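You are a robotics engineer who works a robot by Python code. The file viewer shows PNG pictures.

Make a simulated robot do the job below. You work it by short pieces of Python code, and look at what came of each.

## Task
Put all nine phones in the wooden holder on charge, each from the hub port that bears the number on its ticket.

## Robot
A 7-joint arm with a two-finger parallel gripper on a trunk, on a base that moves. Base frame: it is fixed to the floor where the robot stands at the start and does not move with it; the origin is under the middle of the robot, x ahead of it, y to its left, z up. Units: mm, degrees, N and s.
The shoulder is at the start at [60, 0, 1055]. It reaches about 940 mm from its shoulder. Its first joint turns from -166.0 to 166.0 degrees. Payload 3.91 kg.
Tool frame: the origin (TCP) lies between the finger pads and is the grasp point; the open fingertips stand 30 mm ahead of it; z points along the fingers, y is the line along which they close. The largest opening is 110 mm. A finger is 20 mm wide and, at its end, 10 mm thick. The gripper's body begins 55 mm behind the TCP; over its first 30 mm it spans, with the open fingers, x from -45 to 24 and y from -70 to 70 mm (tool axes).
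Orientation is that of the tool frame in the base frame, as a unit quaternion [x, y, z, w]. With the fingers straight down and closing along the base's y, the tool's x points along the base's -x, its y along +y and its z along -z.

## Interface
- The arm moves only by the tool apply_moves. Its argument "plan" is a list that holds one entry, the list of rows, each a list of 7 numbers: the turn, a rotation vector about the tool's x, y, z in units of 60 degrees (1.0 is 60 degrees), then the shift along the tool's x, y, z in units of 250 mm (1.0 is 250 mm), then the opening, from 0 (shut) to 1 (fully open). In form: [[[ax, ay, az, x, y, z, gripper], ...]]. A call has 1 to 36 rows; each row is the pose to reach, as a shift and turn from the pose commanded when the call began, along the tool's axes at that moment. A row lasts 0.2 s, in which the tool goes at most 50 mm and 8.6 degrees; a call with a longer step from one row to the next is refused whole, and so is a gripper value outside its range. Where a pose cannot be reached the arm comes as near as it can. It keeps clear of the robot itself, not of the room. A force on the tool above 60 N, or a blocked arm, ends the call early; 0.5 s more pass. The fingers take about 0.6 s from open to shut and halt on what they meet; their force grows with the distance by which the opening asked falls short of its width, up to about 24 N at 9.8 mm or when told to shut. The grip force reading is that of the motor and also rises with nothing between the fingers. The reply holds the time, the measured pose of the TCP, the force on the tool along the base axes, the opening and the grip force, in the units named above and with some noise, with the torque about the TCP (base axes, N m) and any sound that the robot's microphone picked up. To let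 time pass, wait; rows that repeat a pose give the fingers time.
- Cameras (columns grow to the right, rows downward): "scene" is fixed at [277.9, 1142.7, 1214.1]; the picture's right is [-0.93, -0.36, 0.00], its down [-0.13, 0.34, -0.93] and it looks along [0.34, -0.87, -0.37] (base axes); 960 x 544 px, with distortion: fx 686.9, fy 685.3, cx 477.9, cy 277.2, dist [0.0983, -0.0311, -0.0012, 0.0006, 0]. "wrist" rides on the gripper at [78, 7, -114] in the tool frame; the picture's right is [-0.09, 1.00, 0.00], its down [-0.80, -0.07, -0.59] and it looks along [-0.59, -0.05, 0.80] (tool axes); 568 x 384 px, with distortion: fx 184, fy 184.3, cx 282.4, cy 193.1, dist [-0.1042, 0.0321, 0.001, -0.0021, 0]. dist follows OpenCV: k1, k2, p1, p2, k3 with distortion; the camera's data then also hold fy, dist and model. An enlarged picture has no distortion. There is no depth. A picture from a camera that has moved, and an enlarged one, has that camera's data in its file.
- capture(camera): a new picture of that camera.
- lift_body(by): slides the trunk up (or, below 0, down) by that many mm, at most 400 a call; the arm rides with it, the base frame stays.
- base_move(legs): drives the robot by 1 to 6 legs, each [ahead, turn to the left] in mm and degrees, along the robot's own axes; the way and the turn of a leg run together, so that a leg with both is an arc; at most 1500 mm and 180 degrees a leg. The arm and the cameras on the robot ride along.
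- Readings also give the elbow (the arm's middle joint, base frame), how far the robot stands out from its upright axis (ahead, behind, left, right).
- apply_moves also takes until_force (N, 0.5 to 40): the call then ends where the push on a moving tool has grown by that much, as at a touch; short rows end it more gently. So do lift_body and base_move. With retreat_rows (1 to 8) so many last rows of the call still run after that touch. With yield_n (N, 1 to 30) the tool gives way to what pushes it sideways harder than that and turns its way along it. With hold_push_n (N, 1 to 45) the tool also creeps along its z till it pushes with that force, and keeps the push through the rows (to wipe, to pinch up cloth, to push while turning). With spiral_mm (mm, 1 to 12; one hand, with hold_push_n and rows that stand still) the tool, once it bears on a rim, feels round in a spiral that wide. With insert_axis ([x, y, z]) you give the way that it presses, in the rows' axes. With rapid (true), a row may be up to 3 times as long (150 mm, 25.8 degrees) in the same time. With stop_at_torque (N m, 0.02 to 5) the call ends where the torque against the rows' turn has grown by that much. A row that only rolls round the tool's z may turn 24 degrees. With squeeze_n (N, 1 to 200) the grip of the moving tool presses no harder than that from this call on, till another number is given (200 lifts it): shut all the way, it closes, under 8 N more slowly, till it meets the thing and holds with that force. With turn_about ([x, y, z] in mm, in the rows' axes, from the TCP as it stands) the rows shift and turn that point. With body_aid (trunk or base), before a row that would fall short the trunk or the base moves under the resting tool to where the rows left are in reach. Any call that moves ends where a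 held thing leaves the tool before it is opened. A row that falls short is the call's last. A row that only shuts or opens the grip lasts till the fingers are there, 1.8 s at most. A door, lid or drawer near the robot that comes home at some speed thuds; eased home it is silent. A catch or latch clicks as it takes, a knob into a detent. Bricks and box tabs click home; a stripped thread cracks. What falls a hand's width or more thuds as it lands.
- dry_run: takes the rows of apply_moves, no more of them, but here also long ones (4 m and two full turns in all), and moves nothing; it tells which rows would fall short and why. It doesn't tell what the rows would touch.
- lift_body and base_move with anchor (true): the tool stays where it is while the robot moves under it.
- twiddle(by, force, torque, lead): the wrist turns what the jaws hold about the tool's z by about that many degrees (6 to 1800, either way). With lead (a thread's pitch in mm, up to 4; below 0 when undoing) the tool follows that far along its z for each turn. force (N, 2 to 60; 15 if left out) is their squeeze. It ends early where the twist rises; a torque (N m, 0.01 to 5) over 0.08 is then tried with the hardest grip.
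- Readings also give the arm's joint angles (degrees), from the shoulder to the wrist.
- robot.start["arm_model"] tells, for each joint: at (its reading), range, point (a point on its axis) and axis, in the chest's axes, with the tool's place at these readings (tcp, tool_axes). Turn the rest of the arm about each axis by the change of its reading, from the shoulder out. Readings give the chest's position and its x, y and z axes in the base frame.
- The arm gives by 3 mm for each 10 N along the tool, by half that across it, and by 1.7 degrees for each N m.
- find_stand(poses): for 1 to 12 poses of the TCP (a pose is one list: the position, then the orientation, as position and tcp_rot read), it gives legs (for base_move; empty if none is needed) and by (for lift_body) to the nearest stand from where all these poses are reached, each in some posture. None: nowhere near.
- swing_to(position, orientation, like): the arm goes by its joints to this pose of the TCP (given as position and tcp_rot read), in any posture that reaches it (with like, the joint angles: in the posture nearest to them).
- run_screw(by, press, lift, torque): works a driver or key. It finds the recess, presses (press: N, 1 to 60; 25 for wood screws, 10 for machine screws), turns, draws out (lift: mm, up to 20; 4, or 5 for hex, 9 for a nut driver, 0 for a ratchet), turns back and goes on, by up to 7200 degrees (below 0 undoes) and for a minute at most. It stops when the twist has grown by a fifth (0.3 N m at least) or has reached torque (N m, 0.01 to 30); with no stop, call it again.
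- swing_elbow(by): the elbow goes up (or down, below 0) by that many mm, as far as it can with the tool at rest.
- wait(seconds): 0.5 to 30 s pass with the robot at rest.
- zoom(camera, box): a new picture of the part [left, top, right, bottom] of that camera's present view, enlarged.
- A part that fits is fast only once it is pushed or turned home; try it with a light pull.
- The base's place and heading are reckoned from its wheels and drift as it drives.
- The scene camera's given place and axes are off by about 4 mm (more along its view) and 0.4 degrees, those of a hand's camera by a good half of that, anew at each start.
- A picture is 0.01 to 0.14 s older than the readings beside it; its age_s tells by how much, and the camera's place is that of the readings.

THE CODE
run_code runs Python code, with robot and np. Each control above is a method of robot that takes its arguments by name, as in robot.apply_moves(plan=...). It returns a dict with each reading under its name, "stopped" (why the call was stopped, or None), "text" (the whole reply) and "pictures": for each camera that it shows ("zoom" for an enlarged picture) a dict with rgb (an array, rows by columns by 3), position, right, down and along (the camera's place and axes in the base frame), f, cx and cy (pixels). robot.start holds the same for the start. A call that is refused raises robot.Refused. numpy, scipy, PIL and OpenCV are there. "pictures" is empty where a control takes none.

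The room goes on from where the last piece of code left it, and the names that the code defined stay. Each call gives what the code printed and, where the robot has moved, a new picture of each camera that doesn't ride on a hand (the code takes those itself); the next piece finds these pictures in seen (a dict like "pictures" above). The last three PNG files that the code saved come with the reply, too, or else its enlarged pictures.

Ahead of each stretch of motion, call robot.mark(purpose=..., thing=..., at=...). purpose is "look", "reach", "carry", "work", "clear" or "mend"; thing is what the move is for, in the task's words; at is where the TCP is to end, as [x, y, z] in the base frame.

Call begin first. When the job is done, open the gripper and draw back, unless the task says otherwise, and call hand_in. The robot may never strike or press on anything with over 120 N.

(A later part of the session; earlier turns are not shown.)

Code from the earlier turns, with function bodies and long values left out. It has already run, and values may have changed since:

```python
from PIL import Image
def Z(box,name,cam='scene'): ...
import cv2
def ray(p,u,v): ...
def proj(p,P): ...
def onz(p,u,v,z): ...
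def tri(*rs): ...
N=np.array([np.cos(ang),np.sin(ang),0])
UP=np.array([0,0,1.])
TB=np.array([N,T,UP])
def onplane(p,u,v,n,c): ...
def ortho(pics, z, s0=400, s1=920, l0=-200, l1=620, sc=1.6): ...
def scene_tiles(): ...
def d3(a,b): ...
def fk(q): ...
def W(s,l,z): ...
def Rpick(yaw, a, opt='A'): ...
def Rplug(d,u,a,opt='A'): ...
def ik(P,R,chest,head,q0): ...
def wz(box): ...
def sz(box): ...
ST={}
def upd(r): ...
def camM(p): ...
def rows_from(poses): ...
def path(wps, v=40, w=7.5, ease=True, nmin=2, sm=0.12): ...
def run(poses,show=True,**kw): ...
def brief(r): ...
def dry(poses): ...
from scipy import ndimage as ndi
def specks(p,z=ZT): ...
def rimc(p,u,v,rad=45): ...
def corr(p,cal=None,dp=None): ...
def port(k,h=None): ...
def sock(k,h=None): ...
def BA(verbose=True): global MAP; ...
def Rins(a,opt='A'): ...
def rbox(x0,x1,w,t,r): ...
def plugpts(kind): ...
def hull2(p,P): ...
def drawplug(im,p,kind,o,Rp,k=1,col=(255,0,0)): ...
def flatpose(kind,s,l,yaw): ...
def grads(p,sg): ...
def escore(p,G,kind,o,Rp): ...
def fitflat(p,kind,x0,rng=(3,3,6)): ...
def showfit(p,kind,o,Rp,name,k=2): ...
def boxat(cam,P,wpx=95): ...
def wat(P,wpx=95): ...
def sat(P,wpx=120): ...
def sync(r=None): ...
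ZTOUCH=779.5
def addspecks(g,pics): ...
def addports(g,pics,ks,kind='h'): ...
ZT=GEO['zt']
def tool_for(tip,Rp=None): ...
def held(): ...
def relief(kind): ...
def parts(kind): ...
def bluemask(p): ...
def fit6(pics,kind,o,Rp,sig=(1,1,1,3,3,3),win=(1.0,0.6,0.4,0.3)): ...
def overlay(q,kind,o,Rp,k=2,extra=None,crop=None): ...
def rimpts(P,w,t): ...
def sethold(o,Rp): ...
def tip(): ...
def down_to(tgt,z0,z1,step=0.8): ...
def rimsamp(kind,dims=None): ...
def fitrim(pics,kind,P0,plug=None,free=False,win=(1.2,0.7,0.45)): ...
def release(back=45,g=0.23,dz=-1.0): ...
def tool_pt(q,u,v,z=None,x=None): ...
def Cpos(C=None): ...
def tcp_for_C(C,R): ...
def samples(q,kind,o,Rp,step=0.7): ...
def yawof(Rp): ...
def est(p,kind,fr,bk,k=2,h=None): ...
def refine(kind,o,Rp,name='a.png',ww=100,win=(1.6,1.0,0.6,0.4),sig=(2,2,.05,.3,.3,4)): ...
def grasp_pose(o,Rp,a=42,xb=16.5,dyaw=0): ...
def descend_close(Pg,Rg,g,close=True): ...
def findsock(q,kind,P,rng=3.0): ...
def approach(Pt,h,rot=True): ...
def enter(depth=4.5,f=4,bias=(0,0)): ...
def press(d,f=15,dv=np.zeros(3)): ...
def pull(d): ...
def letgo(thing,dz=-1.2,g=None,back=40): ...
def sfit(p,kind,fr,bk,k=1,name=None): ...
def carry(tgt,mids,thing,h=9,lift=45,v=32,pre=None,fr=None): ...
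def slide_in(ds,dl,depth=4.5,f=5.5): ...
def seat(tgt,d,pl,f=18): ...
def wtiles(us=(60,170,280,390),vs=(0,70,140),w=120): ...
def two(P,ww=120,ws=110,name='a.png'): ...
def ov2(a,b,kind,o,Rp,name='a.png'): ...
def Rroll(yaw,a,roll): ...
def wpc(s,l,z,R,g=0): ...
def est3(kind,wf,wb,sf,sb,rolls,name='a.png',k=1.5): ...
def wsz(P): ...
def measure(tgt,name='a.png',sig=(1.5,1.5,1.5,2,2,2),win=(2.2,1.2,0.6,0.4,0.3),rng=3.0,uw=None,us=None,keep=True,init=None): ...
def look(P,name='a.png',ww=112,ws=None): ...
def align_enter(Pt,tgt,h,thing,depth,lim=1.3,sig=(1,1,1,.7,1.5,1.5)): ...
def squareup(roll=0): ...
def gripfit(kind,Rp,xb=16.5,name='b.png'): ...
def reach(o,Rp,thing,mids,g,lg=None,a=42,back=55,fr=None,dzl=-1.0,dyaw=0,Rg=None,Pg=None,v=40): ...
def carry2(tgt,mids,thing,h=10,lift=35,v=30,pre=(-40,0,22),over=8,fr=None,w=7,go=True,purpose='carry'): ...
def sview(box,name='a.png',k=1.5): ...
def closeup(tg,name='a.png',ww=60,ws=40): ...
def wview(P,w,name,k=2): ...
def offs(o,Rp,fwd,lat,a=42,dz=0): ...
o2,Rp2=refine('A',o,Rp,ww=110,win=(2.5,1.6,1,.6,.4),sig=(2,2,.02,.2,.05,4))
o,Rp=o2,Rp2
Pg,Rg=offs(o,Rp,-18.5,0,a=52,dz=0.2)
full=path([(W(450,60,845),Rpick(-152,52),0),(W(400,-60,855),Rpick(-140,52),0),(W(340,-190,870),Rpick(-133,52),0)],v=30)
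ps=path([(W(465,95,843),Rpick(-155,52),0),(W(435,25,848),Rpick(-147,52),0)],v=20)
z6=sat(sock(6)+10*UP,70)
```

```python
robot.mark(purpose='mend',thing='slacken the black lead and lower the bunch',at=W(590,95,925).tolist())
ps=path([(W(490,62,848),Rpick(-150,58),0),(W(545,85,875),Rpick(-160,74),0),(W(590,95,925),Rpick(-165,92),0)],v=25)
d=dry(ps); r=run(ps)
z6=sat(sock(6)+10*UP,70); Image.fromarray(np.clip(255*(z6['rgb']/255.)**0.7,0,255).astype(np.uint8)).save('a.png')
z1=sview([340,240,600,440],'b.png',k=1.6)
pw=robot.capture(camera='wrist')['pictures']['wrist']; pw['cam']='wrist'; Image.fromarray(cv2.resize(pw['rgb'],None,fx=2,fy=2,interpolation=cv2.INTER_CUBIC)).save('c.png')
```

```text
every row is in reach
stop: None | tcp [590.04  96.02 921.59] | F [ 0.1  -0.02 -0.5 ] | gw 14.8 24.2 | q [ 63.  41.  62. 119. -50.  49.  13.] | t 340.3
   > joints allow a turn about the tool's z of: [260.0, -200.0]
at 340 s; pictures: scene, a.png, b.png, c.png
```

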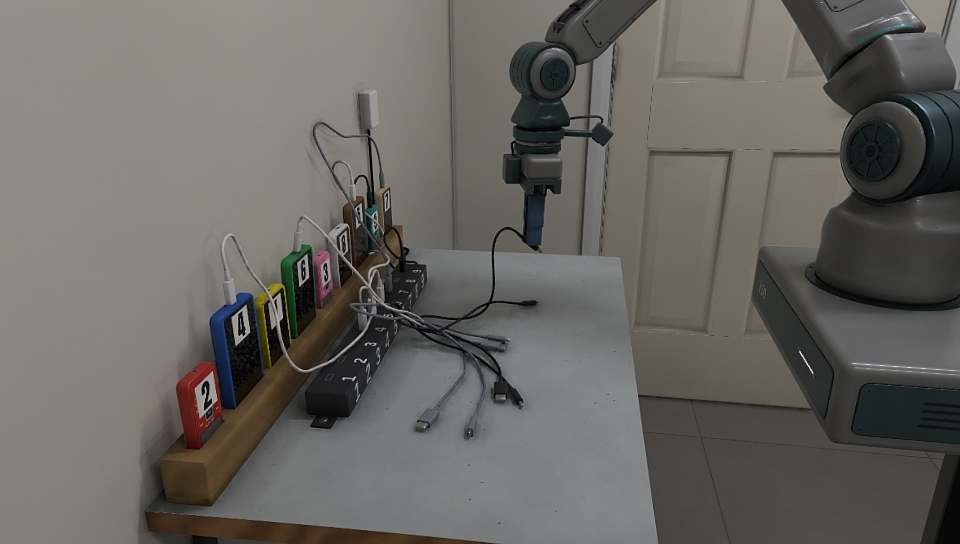

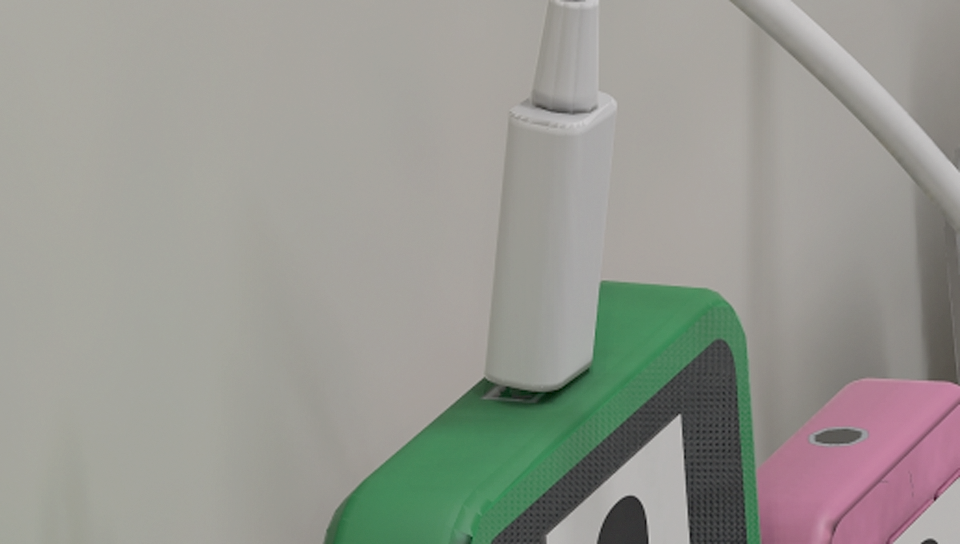

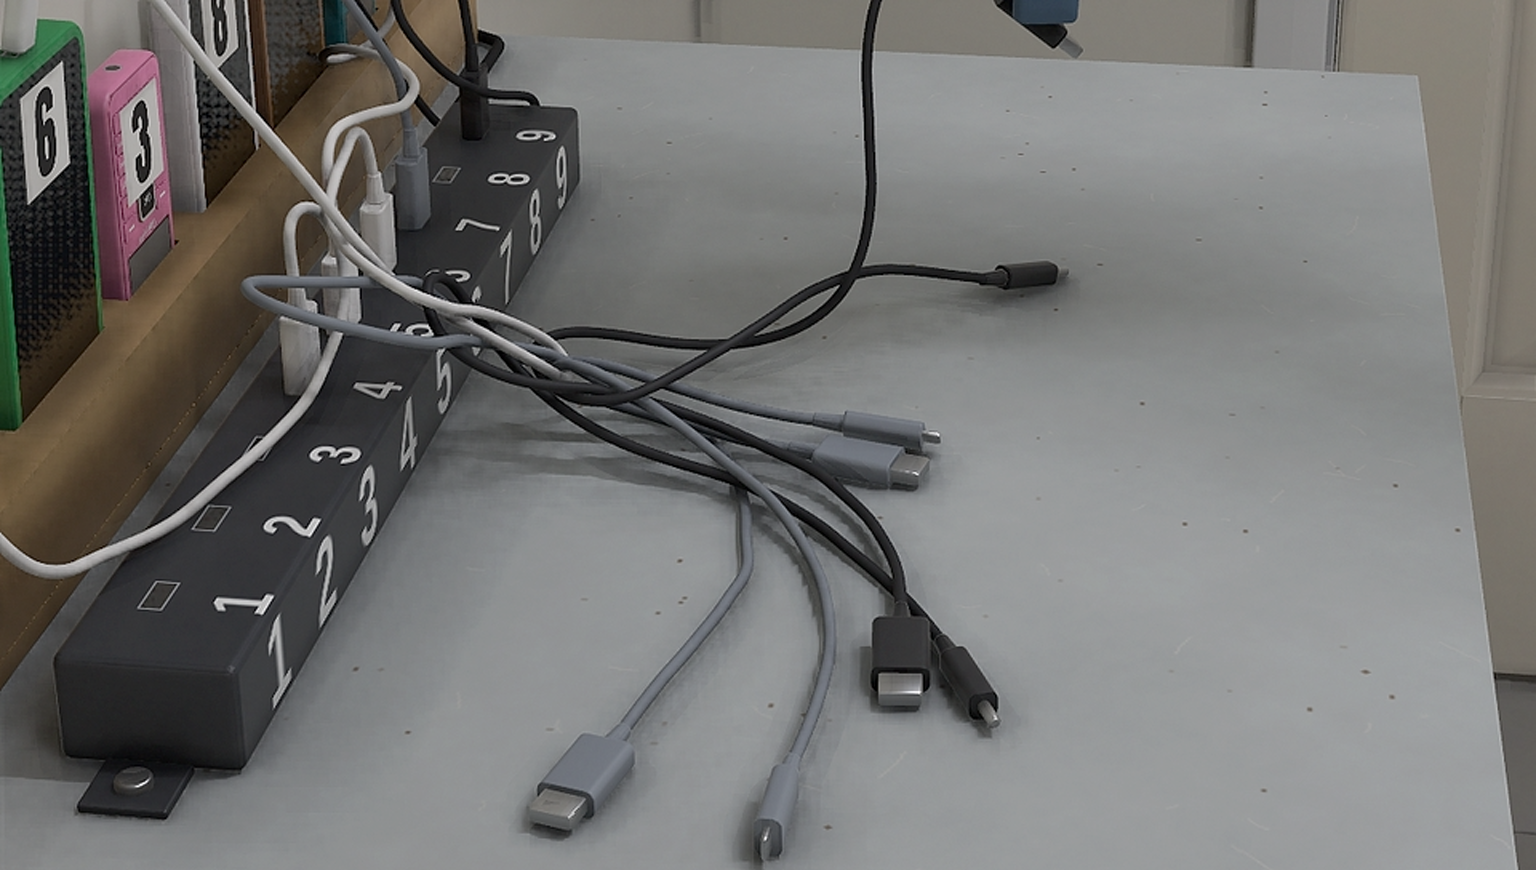

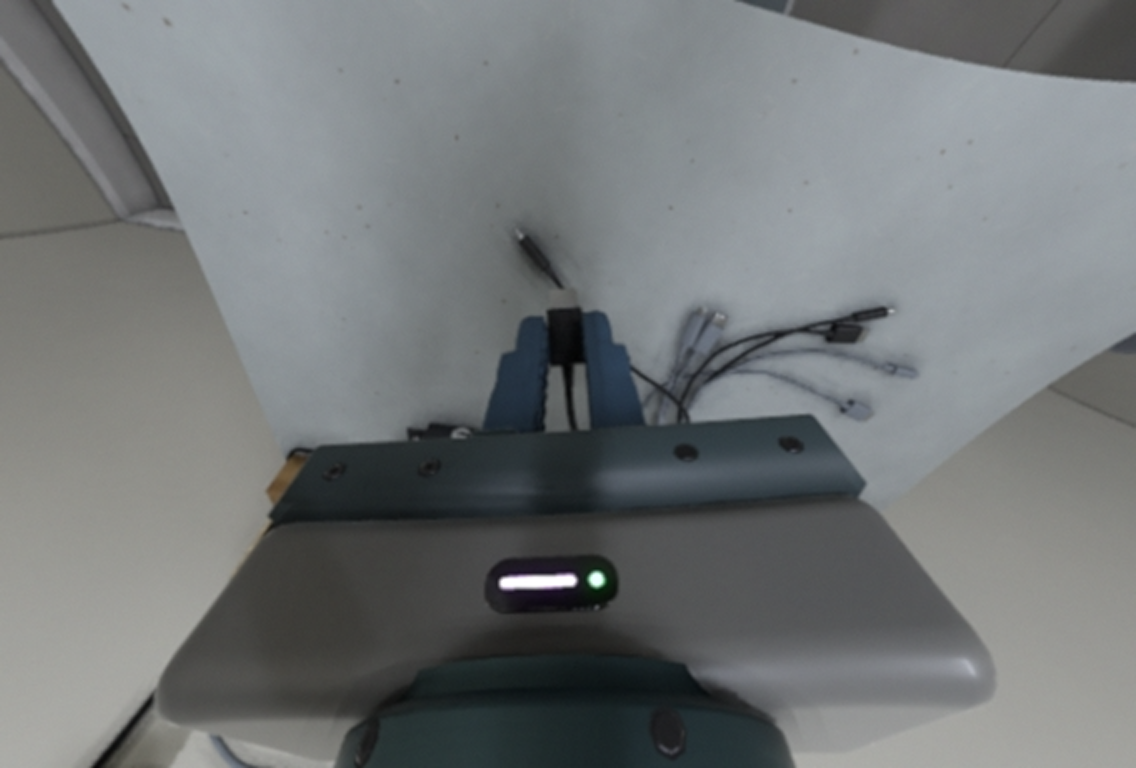

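```python
robot.mark(purpose='carry',thing='USB plug to hub port 3',at=tool_for(port(3))[0].tolist())
ps=path([(W(690,135,930),Rpick(-172,98),0)],v=25)
d=dry(ps); r=run(ps)
pw=robot.capture(camera='wrist')['pictures']['wrist']; pw['cam']='wrist'; Image.fromarray(cv2.resize(pw['rgb'],None,fx=2,fy=2,interpolation=cv2.INTER_CUBIC)).save('c.png')
wA=wview(W(735,235,805),110,'a.png',2.5)
zA=sview([345,285,475,360],'b.png',k=1.6)
```

```text
every row is in reach
stop: None | tcp [689.2  134.58 930.85] | F [-0.05 -0.19  0.2 ] | gw 14.7 23.8 | q [ 50.  46.  58. 105. -52.  50.  24.] | t 342.1
   > joints allow a turn about the tool's z of: [240.0, -210.0]
at 342 s; pictures: scene, c.png, a.png, b.png
```

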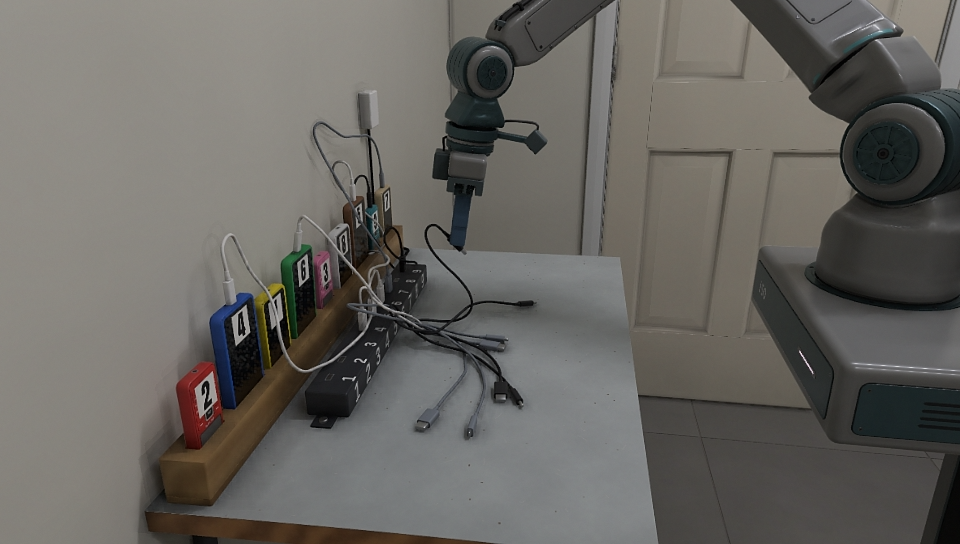

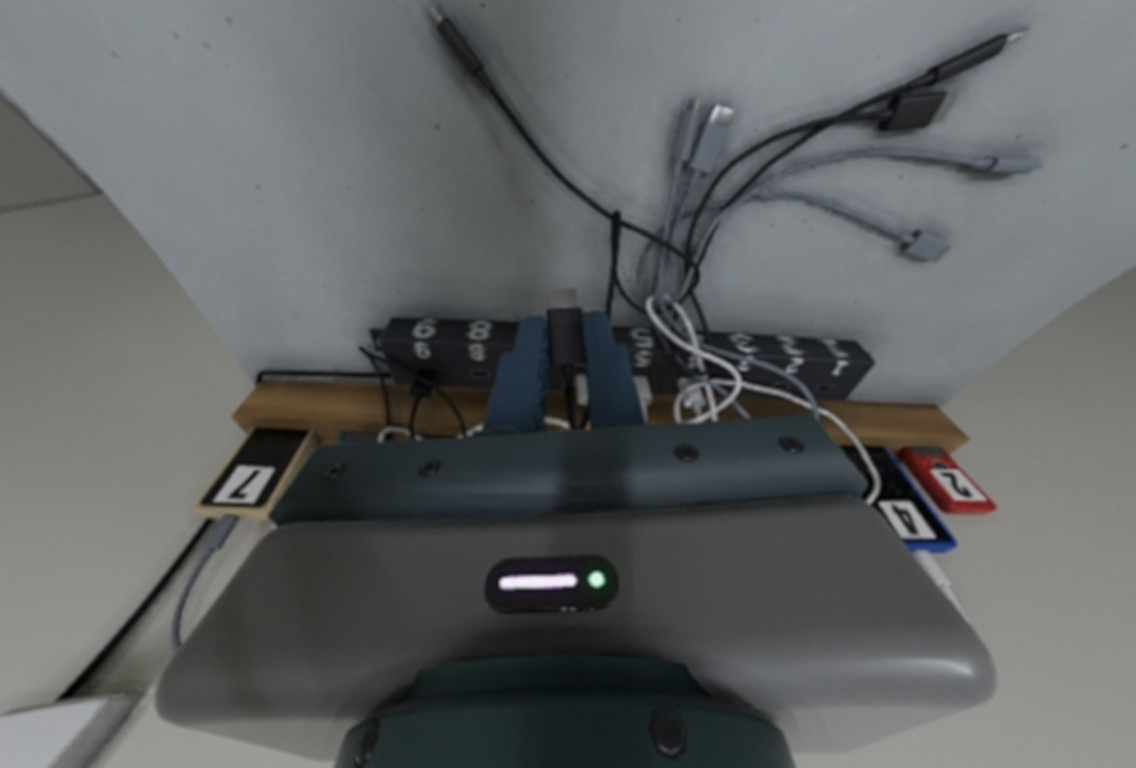

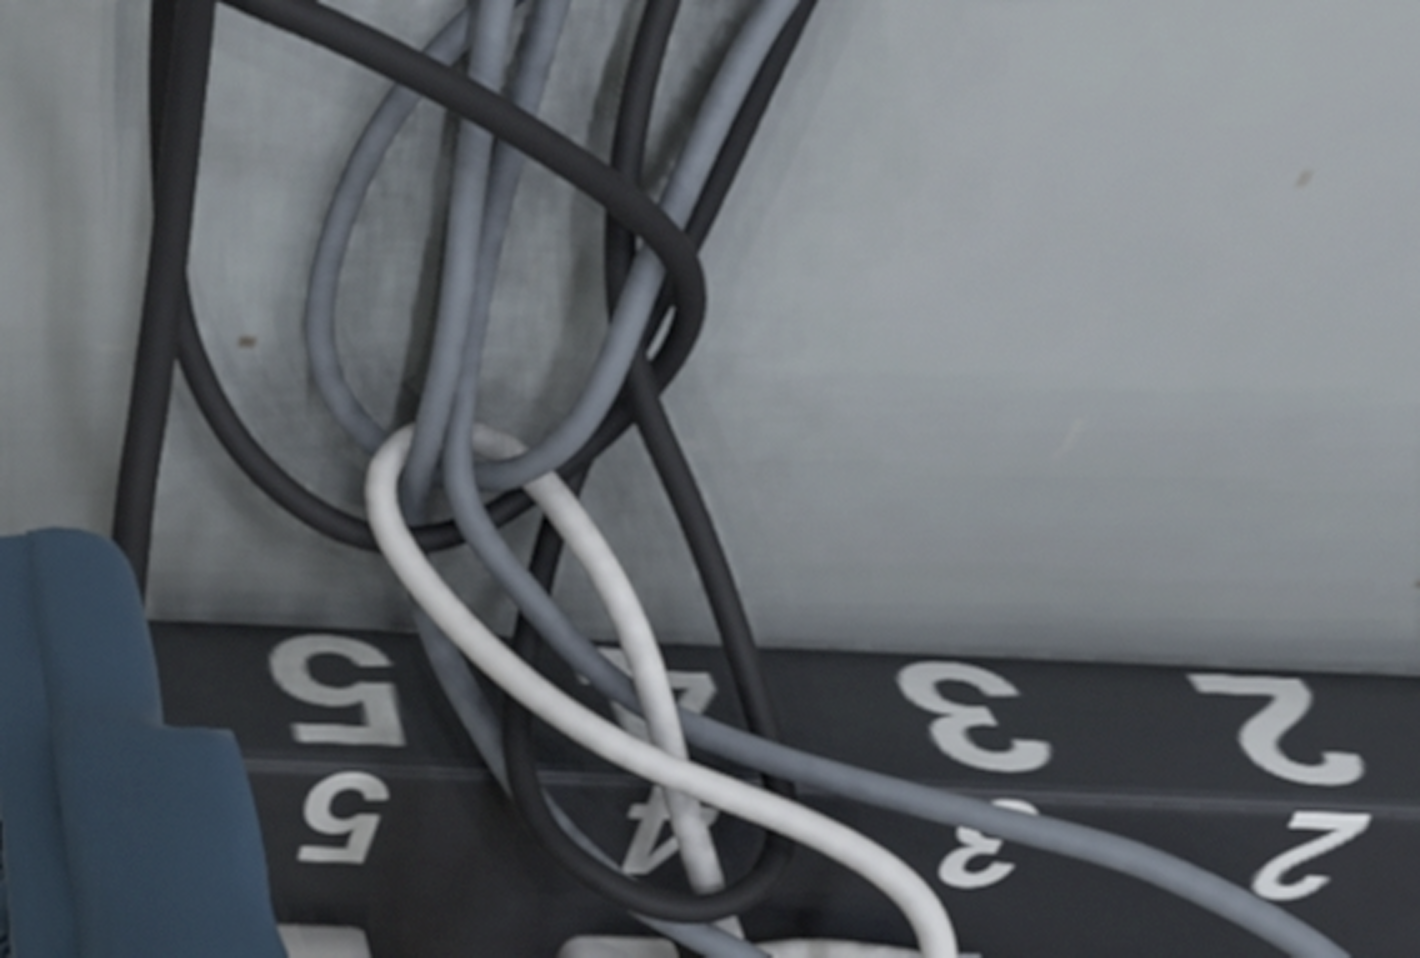

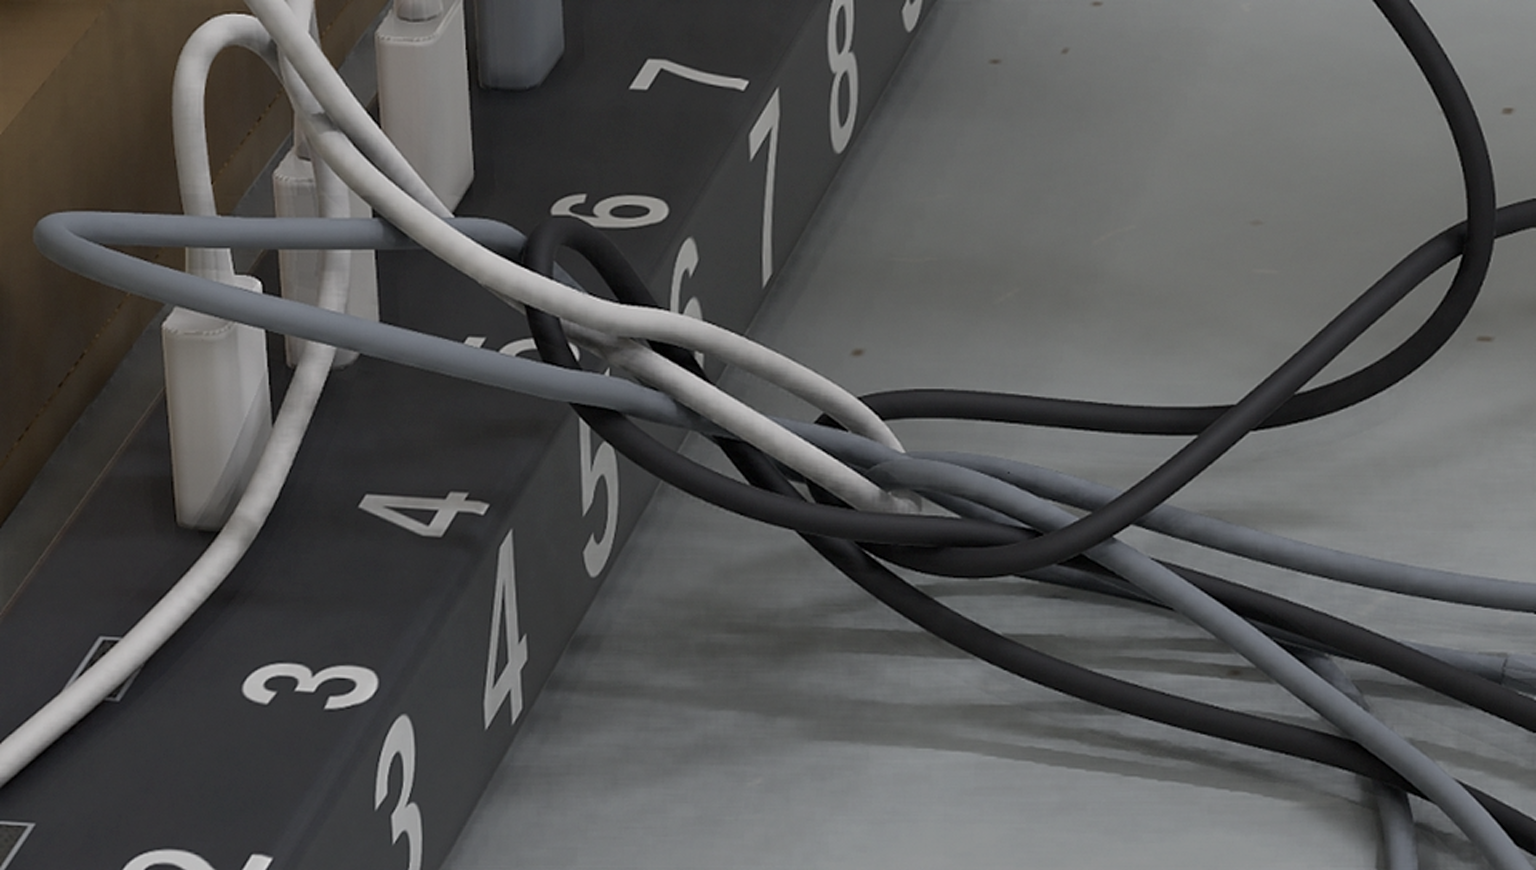

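```python
wB=wview(W(655,270,790),120,'a.png',2.5)
wC=wview(W(800,265,850),110,'b.png',2.5)
zB=sview([400,310,550,445],'c.png',k=1.6)
```

```text
at 342 s; pictures: a.png, b.png, c.png
```

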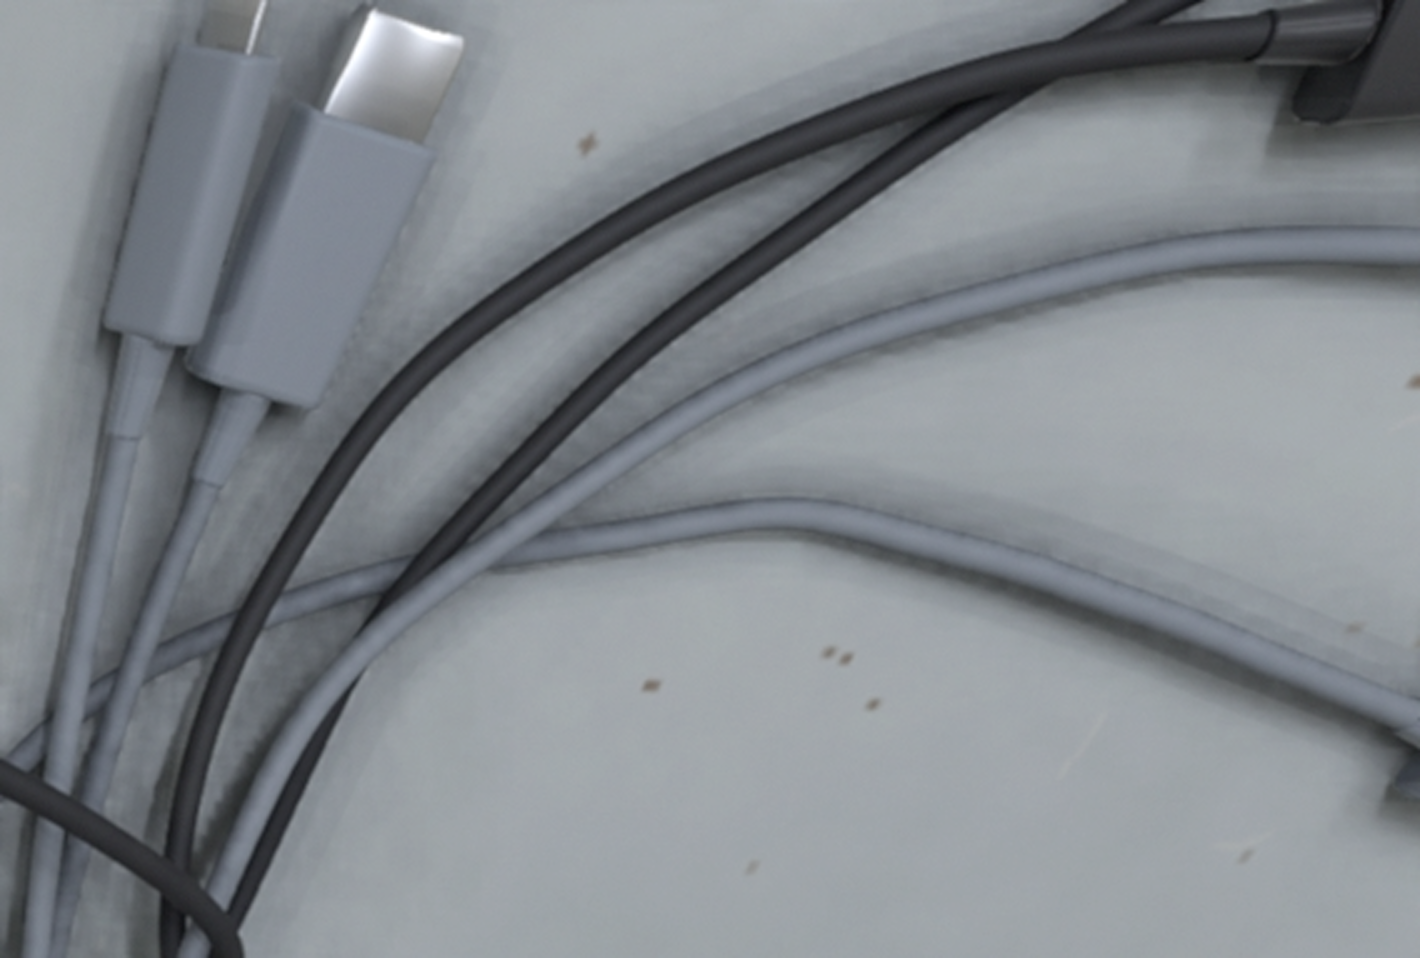

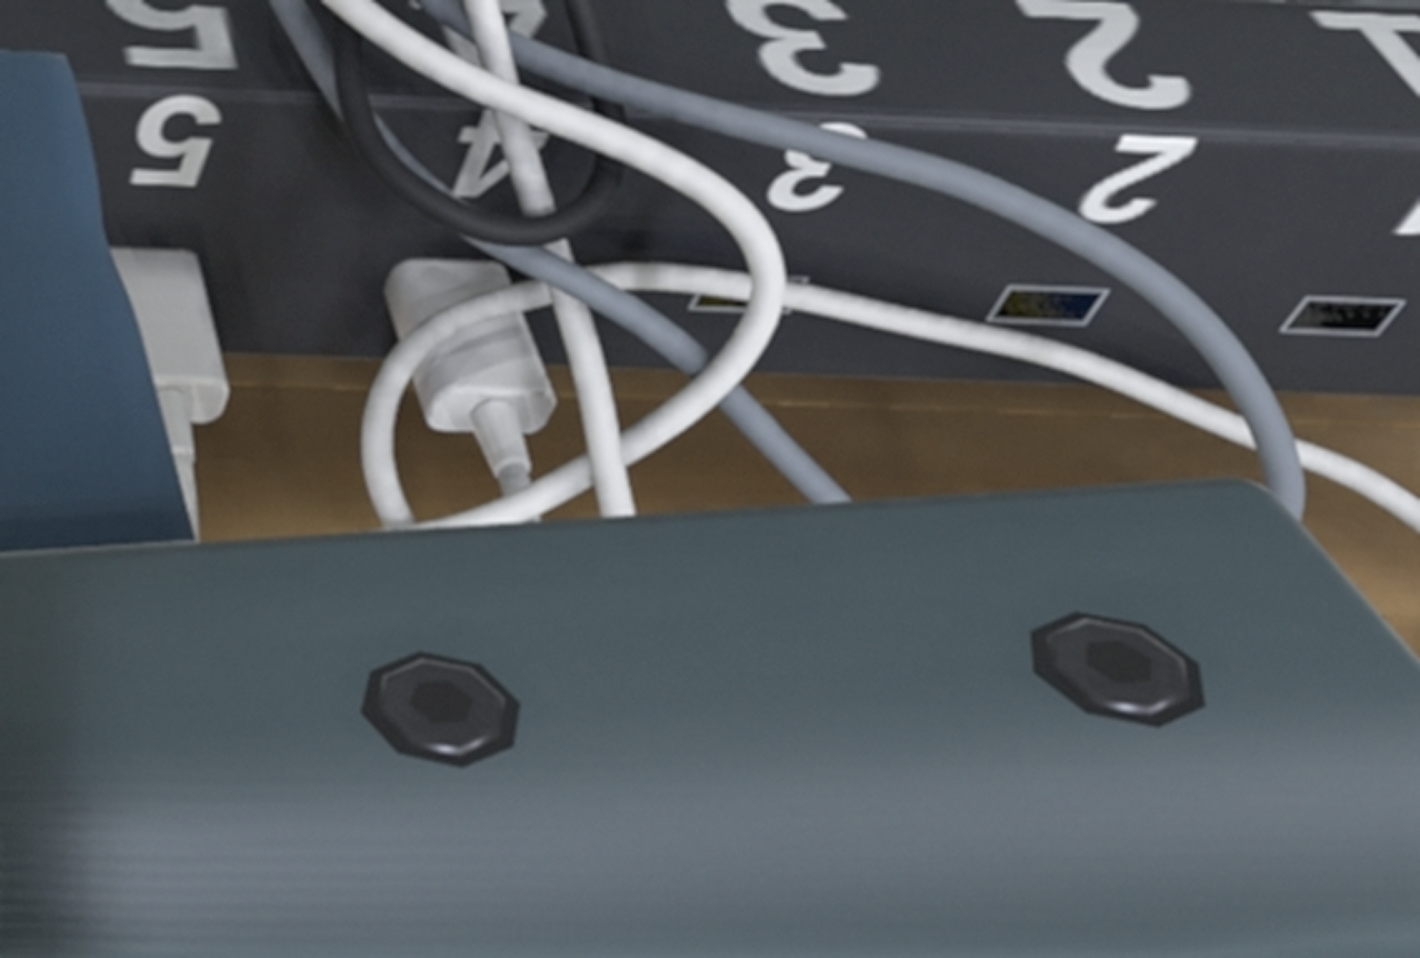

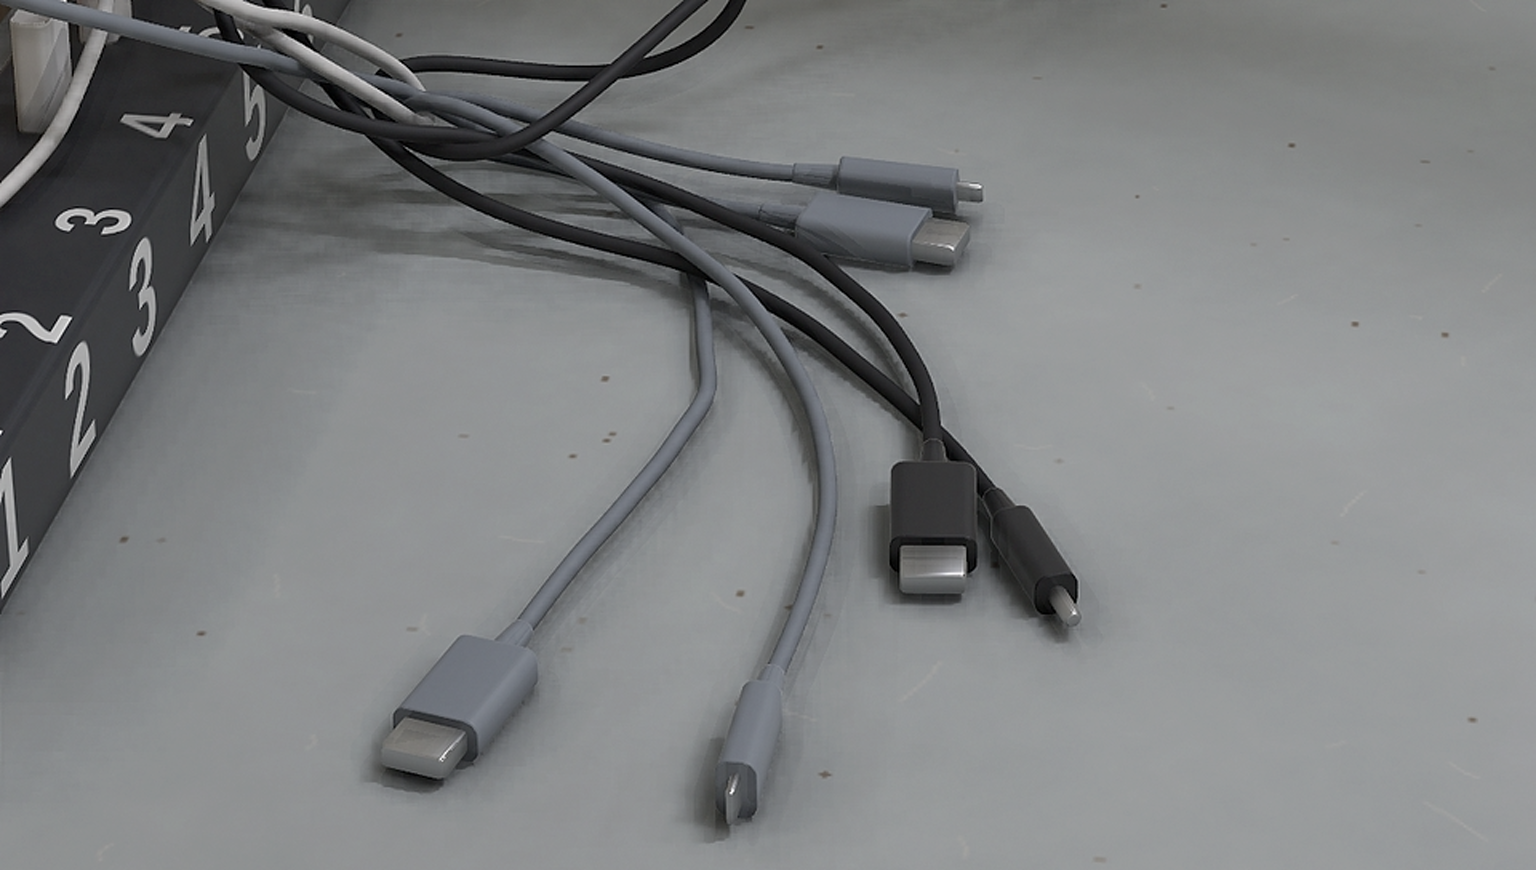

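```python
zW=sview([280,200,560,450],'c.png',k=1.6)
def rays(pic,k,pts):
    q=corr(pic); return [ray(q,(u+.5)/k-.5,(v+.5)/k-.5) for u,v in pts]
def dens(rs,n=400):
    o=rs[0][0]; D=np.array([d/np.linalg.norm(d) for _,d in rs]); t=np.r_[0,np.cumsum(np.linalg.norm(np.diff(D,axis=0),axis=1))]
    from scipy.interpolate import PchipInterpolator
    D=PchipInterpolator(t,D)(np.linspace(0,t[-1],n)); return o,D/np.linalg.norm(D,axis=1)[:,None]
TR={}
TR['B1']=(rays(wB,2.5,[(1270,35),(1080,55),(900,100),(720,170),(560,265),(430,365),(340,465),(265,590),(210,710),(182,820)])+rays(wA,2.5,[(620,260),(630,350),(655,410),(700,530),(745,650),(772,760),(782,830),(760,885),(700,912),(630,898),(560,845),(522,780),(515,700),(530,610),(550,530),(575,475),(615,405),(660,330),(700,245),(750,120)])+rays(wB,2.5,[(410,580),(520,460),(640,345),(780,240),(920,150),(1060,60),(1180,0)])+rays(pw,2,[(920,81)]),
  rays(zB,1.6,[(932,445),(930,390),(900,325),(840,265),(760,222),(680,195),(600,165)])+rays(zA,1.6,[(1080,545),(980,530),(880,525),(780,513),(690,480),(620,435),(570,380),(540,310),(540,255),(565,230),(600,255),(640,305),(690,370),(735,445),(790,505),(860,570),(950,630),(1080,690),(1220,730),(1340,752)])+rays(zB,1.6,[(790,315),(860,365),(930,420),(990,490)]))
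TR['G3']=(rays(wB,2.5,[(207,485),(170,570),(130,680),(95,790)])+rays(wA,2.5,[(500,190),(478,300),(460,420),(462,490),(490,555),(550,635),(620,695),(700,735),(800,770),(950,815),(1100,860),(1230,915)])+rays(wC,2.5,[(1170,290),(1250,400),(1285,500),(1270,570),(1200,615),(1080,615),(950,570),(830,500),(720,385),(620,305),(520,260)])+rays(wA,2.5,[(560,835),(490,750),(440,660),(415,570),(415,490),(435,410),(455,290),(465,170),(485,40)])+rays(wB,2.5,[(95,590),(123,437)]),
  rays(zB,1.6,[(762,212),(700,203),(620,182)])+rays(zA,1.6,[(1120,555),(1020,512),(930,475),(850,448),(770,432),(680,412),(560,382),(400,345),(250,305),(120,268),(60,245),(50,230),(100,226),(250,233),(400,233),(480,233),(530,255),(600,310),(680,370),(760,420),(830,455),(900,462),(970,468),(1060,488),(1160,525),(1300,565),(1450,592)])+rays(zB,1.6,[(795,175)]))
def match(A,B,n=300):
    oa,Da=dens(A,n); ob,Db=dens(B,n); c=np.cross(Da[:,None],Db[None]); dist=np.abs(c@(ob-oa))/np.linalg.norm(c,axis=2)
    b=Da@Db.T; w=oa-ob; d_=(Da@w)[:,None]; e_=(Db@w)[None]; ta=(b*e_-d_)/(1-b*b); Pm=oa+ta[...,None]*Da[:,None]
    cost=dist**2+np.clip(ZT+1.5-Pm[...,2],0,None)**2*0.3+0.02
    C=np.full((n,n),1e18); C[0,0]=cost[0,0]; fr=np.zeros((n,n),int)
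    for i in range(n):
        for j in range(n):
            if i+j==0: continue
            op=[C[i-1,j-1] if i and j else 1e18,C[i-1,j]+.1 if i else 1e18,C[i,j-1]+.1 if j else 1e18]; k=int(np.argmin(op)); C[i,j]=op[k]+cost[i,j]; fr[i,j]=k
    i=j=n-1; out=[]; ds=[]
    while i or j:
        out.append(Pm[i,j]); ds.append(dist[i,j]); k=fr[i,j]; i-=k in(0,1); j-=k in(0,2)
    X=np.array(out[::-1])@TB.T; X=ndi.gaussian_filter1d(X,4,axis=0,mode='nearest'); t=np.r_[0,np.cumsum(np.linalg.norm(np.diff(X,axis=0),axis=1))]
    tt=np.arange(0,t[-1],15); return np.array([np.interp(tt,t,X[:,k]) for k in range(3)]).T,t[-1],np.percentile(ds,[50,90,100])
for k_ in TR:
    X,L_,e=match(*TR[k_]); print(k_,round(L_),e)
    print(' '.join(f"{15*i}:({x[0]:.0f},{x[1]:.0f},{x[2]:.0f})" for i,x in enumerate(X)))
```

```text
B1 480 [0.32 0.64 3.34]
0:(612,306,786) 15:(614,291,787) 30:(618,277,787) 45:(624,263,787) 60:(632,250,787) 75:(641,239,787) 90:(653,230,788) 105:(667,224,790) 120:(681,220,792) 135:(696,220,797) 150:(710,222,801) 165:(723,228,805) 180:(735,236,809) 195:(746,243,816) 210:(756,247,826) 225:(764,244,838) 240:(766,231,841) 255:(762,220,832) 270:(755,218,819) 285:(746,220,807) 300:(735,225,799) 315:(722,230,793) 330:(708,234,789) 345:(693,237,787) 360:(679,239,786) 375:(665,245,785) 390:(652,253,784) 405:(641,263,783) 420:(631,273,783) 435:(621,285,783) 450:(612,297,783) 465:(605,310,784) 480:(597,323,786)
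G3 479 [0.32 0.62 1.39]
0:(662,214,784) 15:(677,212,785) 30:(691,210,788) 45:(705,208,793) 60:(719,207,798) 75:(733,209,804) 90:(744,216,810) 105:(752,227,817) 120:(755,239,825) 135:(755,253,832) 150:(755,266,839) 165:(755,279,846) 180:(756,292,854) 195:(760,304,861) 210:(769,314,868) 225:(781,319,874) 240:(794,313,875) 255:(797,299,871) 270:(795,286,865) 285:(789,273,859) 300:(780,262,854) 315:(773,249,849) 330:(770,237,842) 345:(767,225,833) 360:(762,216,822) 375:(754,209,812) 390:(742,205,803) 405:(727,204,801) 420:(713,204,799) 435:(699,203,794) 450:(684,203,790) 465:(669,203,788)
at 342 s; pictures: c.png
```

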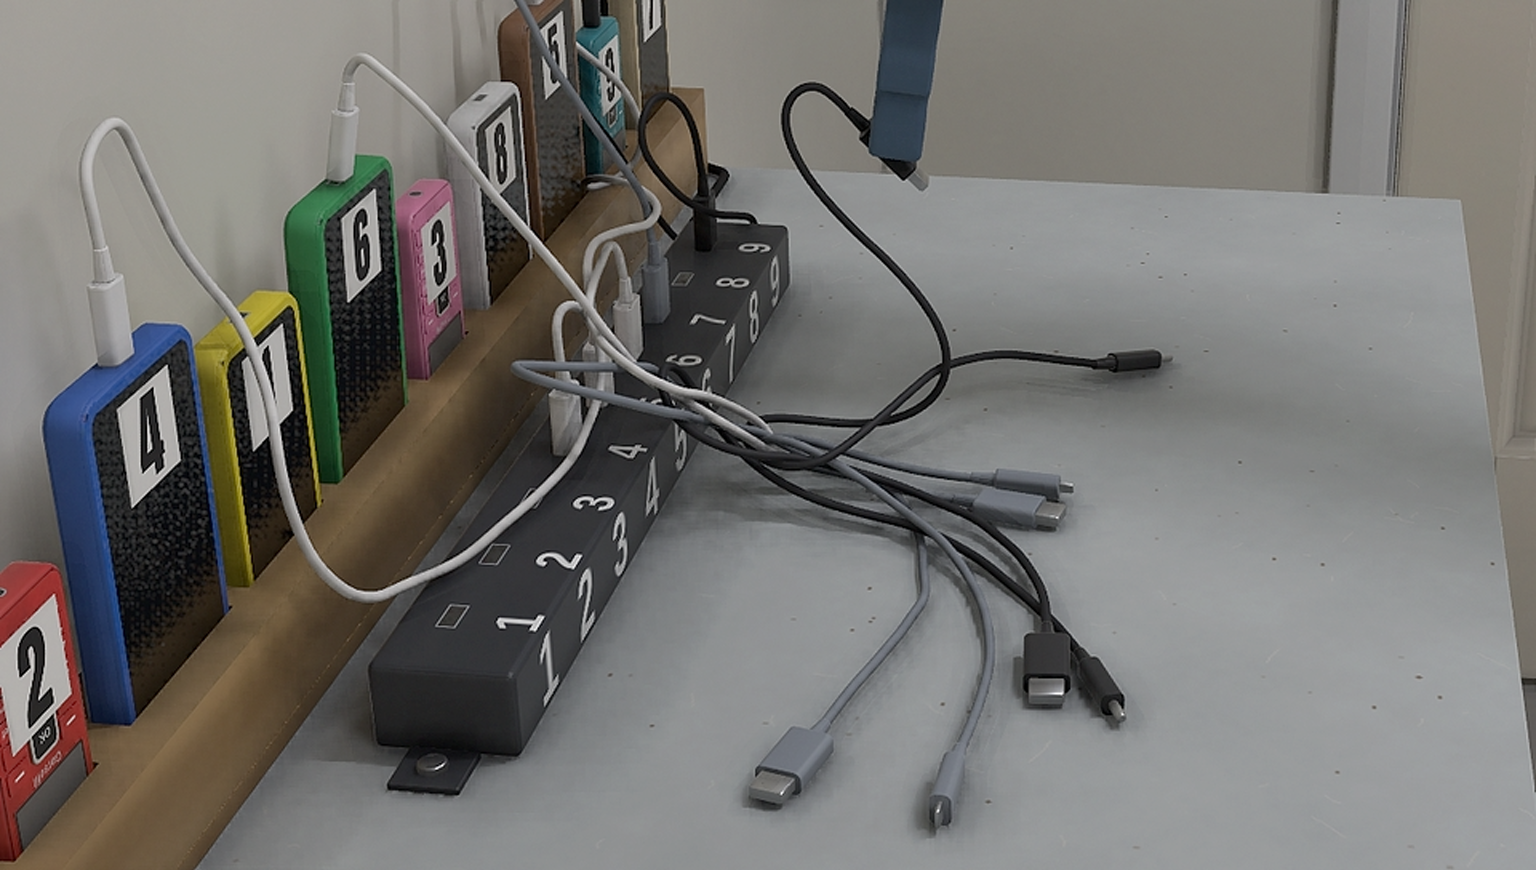

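```python
Rd=Rpick(-160,52); Pd=tcp_for_C(W(492,106,ZTOUCH+0.3),Rd)
robot.mark(purpose='mend',thing='USB plug of the middle black cable, set down to unwind its other leg',at=Pd.tolist())
ps=path([(W(600,135,890),Rpick(-166,75),0),(Pd+35*UP+15*N,Rd,0),(Pd+7*UP,Rd,0)],v=30)
d=dry(ps); r=run(ps)
r=run([(Pd+z*UP,Rd,0) for z in (4,2,0.8,0,-0.8)],until_force=2.5); print(TB@Cpos())
z1=sview([360,240,640,420],'a.png',k=1.6)
```

```text
every row is in reach
stop: None | tcp [502.58 109.02 815.96] | F [0.43 0.1  0.9 ] | gw 14.8 23.8 | q [ 42.  58.  45. 114. -50.  75.  18.] | t 344.6
   > joints allow a turn about the tool's z of: [260.0, -210.0]
stop: stopped in row 5: the force on the tool changed by as much as was asked; the commanded pose now lies on the row's line, as far along as the tool got | tcp [502.48 108.48 809.73] | F [-0.33 -0.54  0.7 ] | gw 14.7 24.0 | q [ 41.  58.  44. 114. -51.  75.  19.] | t 346.3
   > joints allow a turn about the tool's z of: [260.0, -210.0]
   > stopped in row 5: the force on the tool changed by as much as was asked; the commanded pose now lies on the row's line, as far along as the tool got
[492.26 105.59 779.93]
at 346 s; pictures: scene, a.png
```

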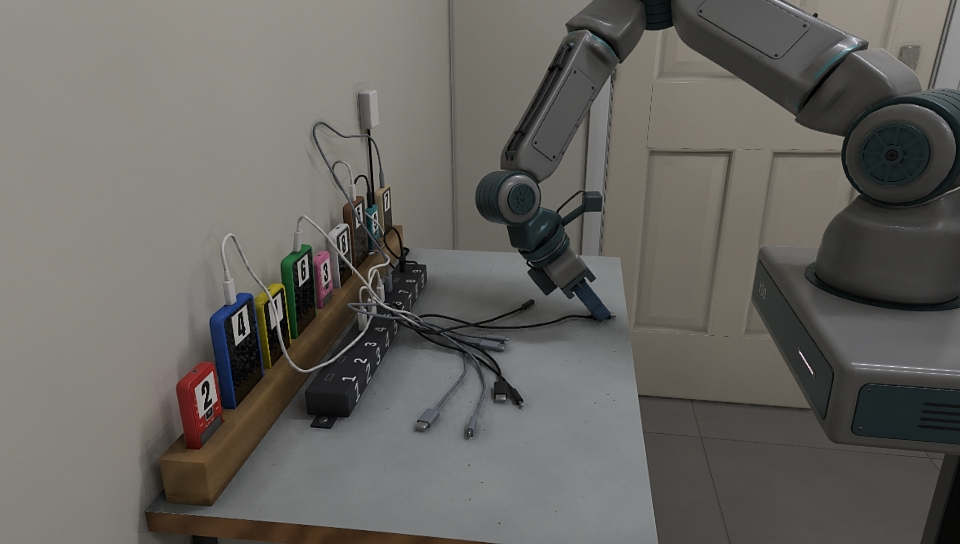

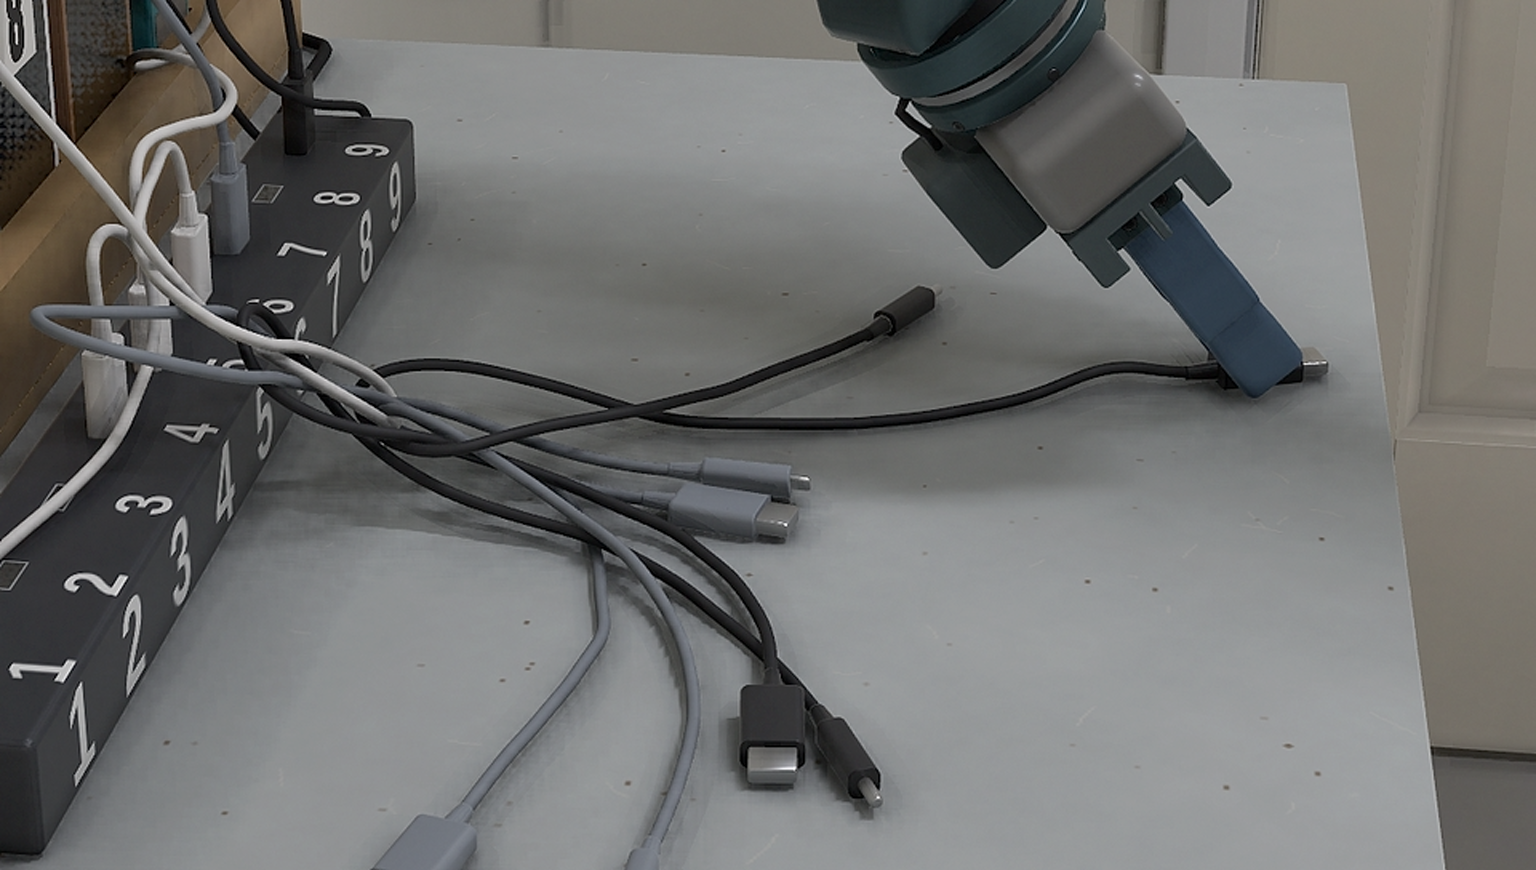

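```python
zg=sat(W(690,420,785),100); Image.fromarray(np.clip(255*(zg['rgb']/255.)**0.7,0,255).astype(np.uint8)).save('a.png')
```

```text
at 346 s; pictures: a.png
```

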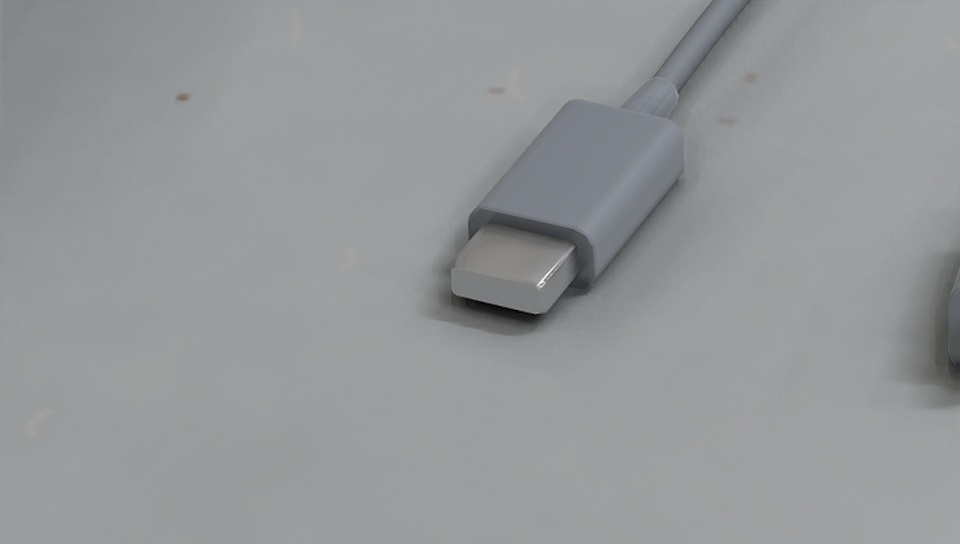

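```python
o,Rp=sfit(zg,'A',(533,218),(625,110),name='c.png')
o,Rp=flatpose('A',*(TB@o)[:2],yawof(Rp))
r=reach(o,Rp,'USB plug of the left grey cable',[W(560,220,915),W(640,330,905)],.25,lg='USB plug of the middle black cable',fr=[.35,.8],back=40,dzl=0.2)
if r: o,Rp=refine('A',o,Rp,win=(2.5,1.6,1,.6,.4),sig=(2,2,.02,.2,.05,4))
```

```text
A [685.65 413.11 784.05] 76.3 [ 0.35 -0.27 -0.    5.86  0.03  0.57] [155]
20 every row is in reach
stop: None | tcp [676.32 383.49 830.64] | F [-0.19  0.05 -0.1 ] | gw 27.9 0.2 | q [ 34.  64.  50. 110.  20.  12.  76.] | t 351.7
   > joints allow a turn about the tool's z of: [140.0, -330.0]
plug [685.67 411.62 784.05] 75.7 corr [-1.44 -0.38  0.    0.01 -0.   -0.6 ] [167]
at 352 s; pictures: scene, c.png, a.png
```

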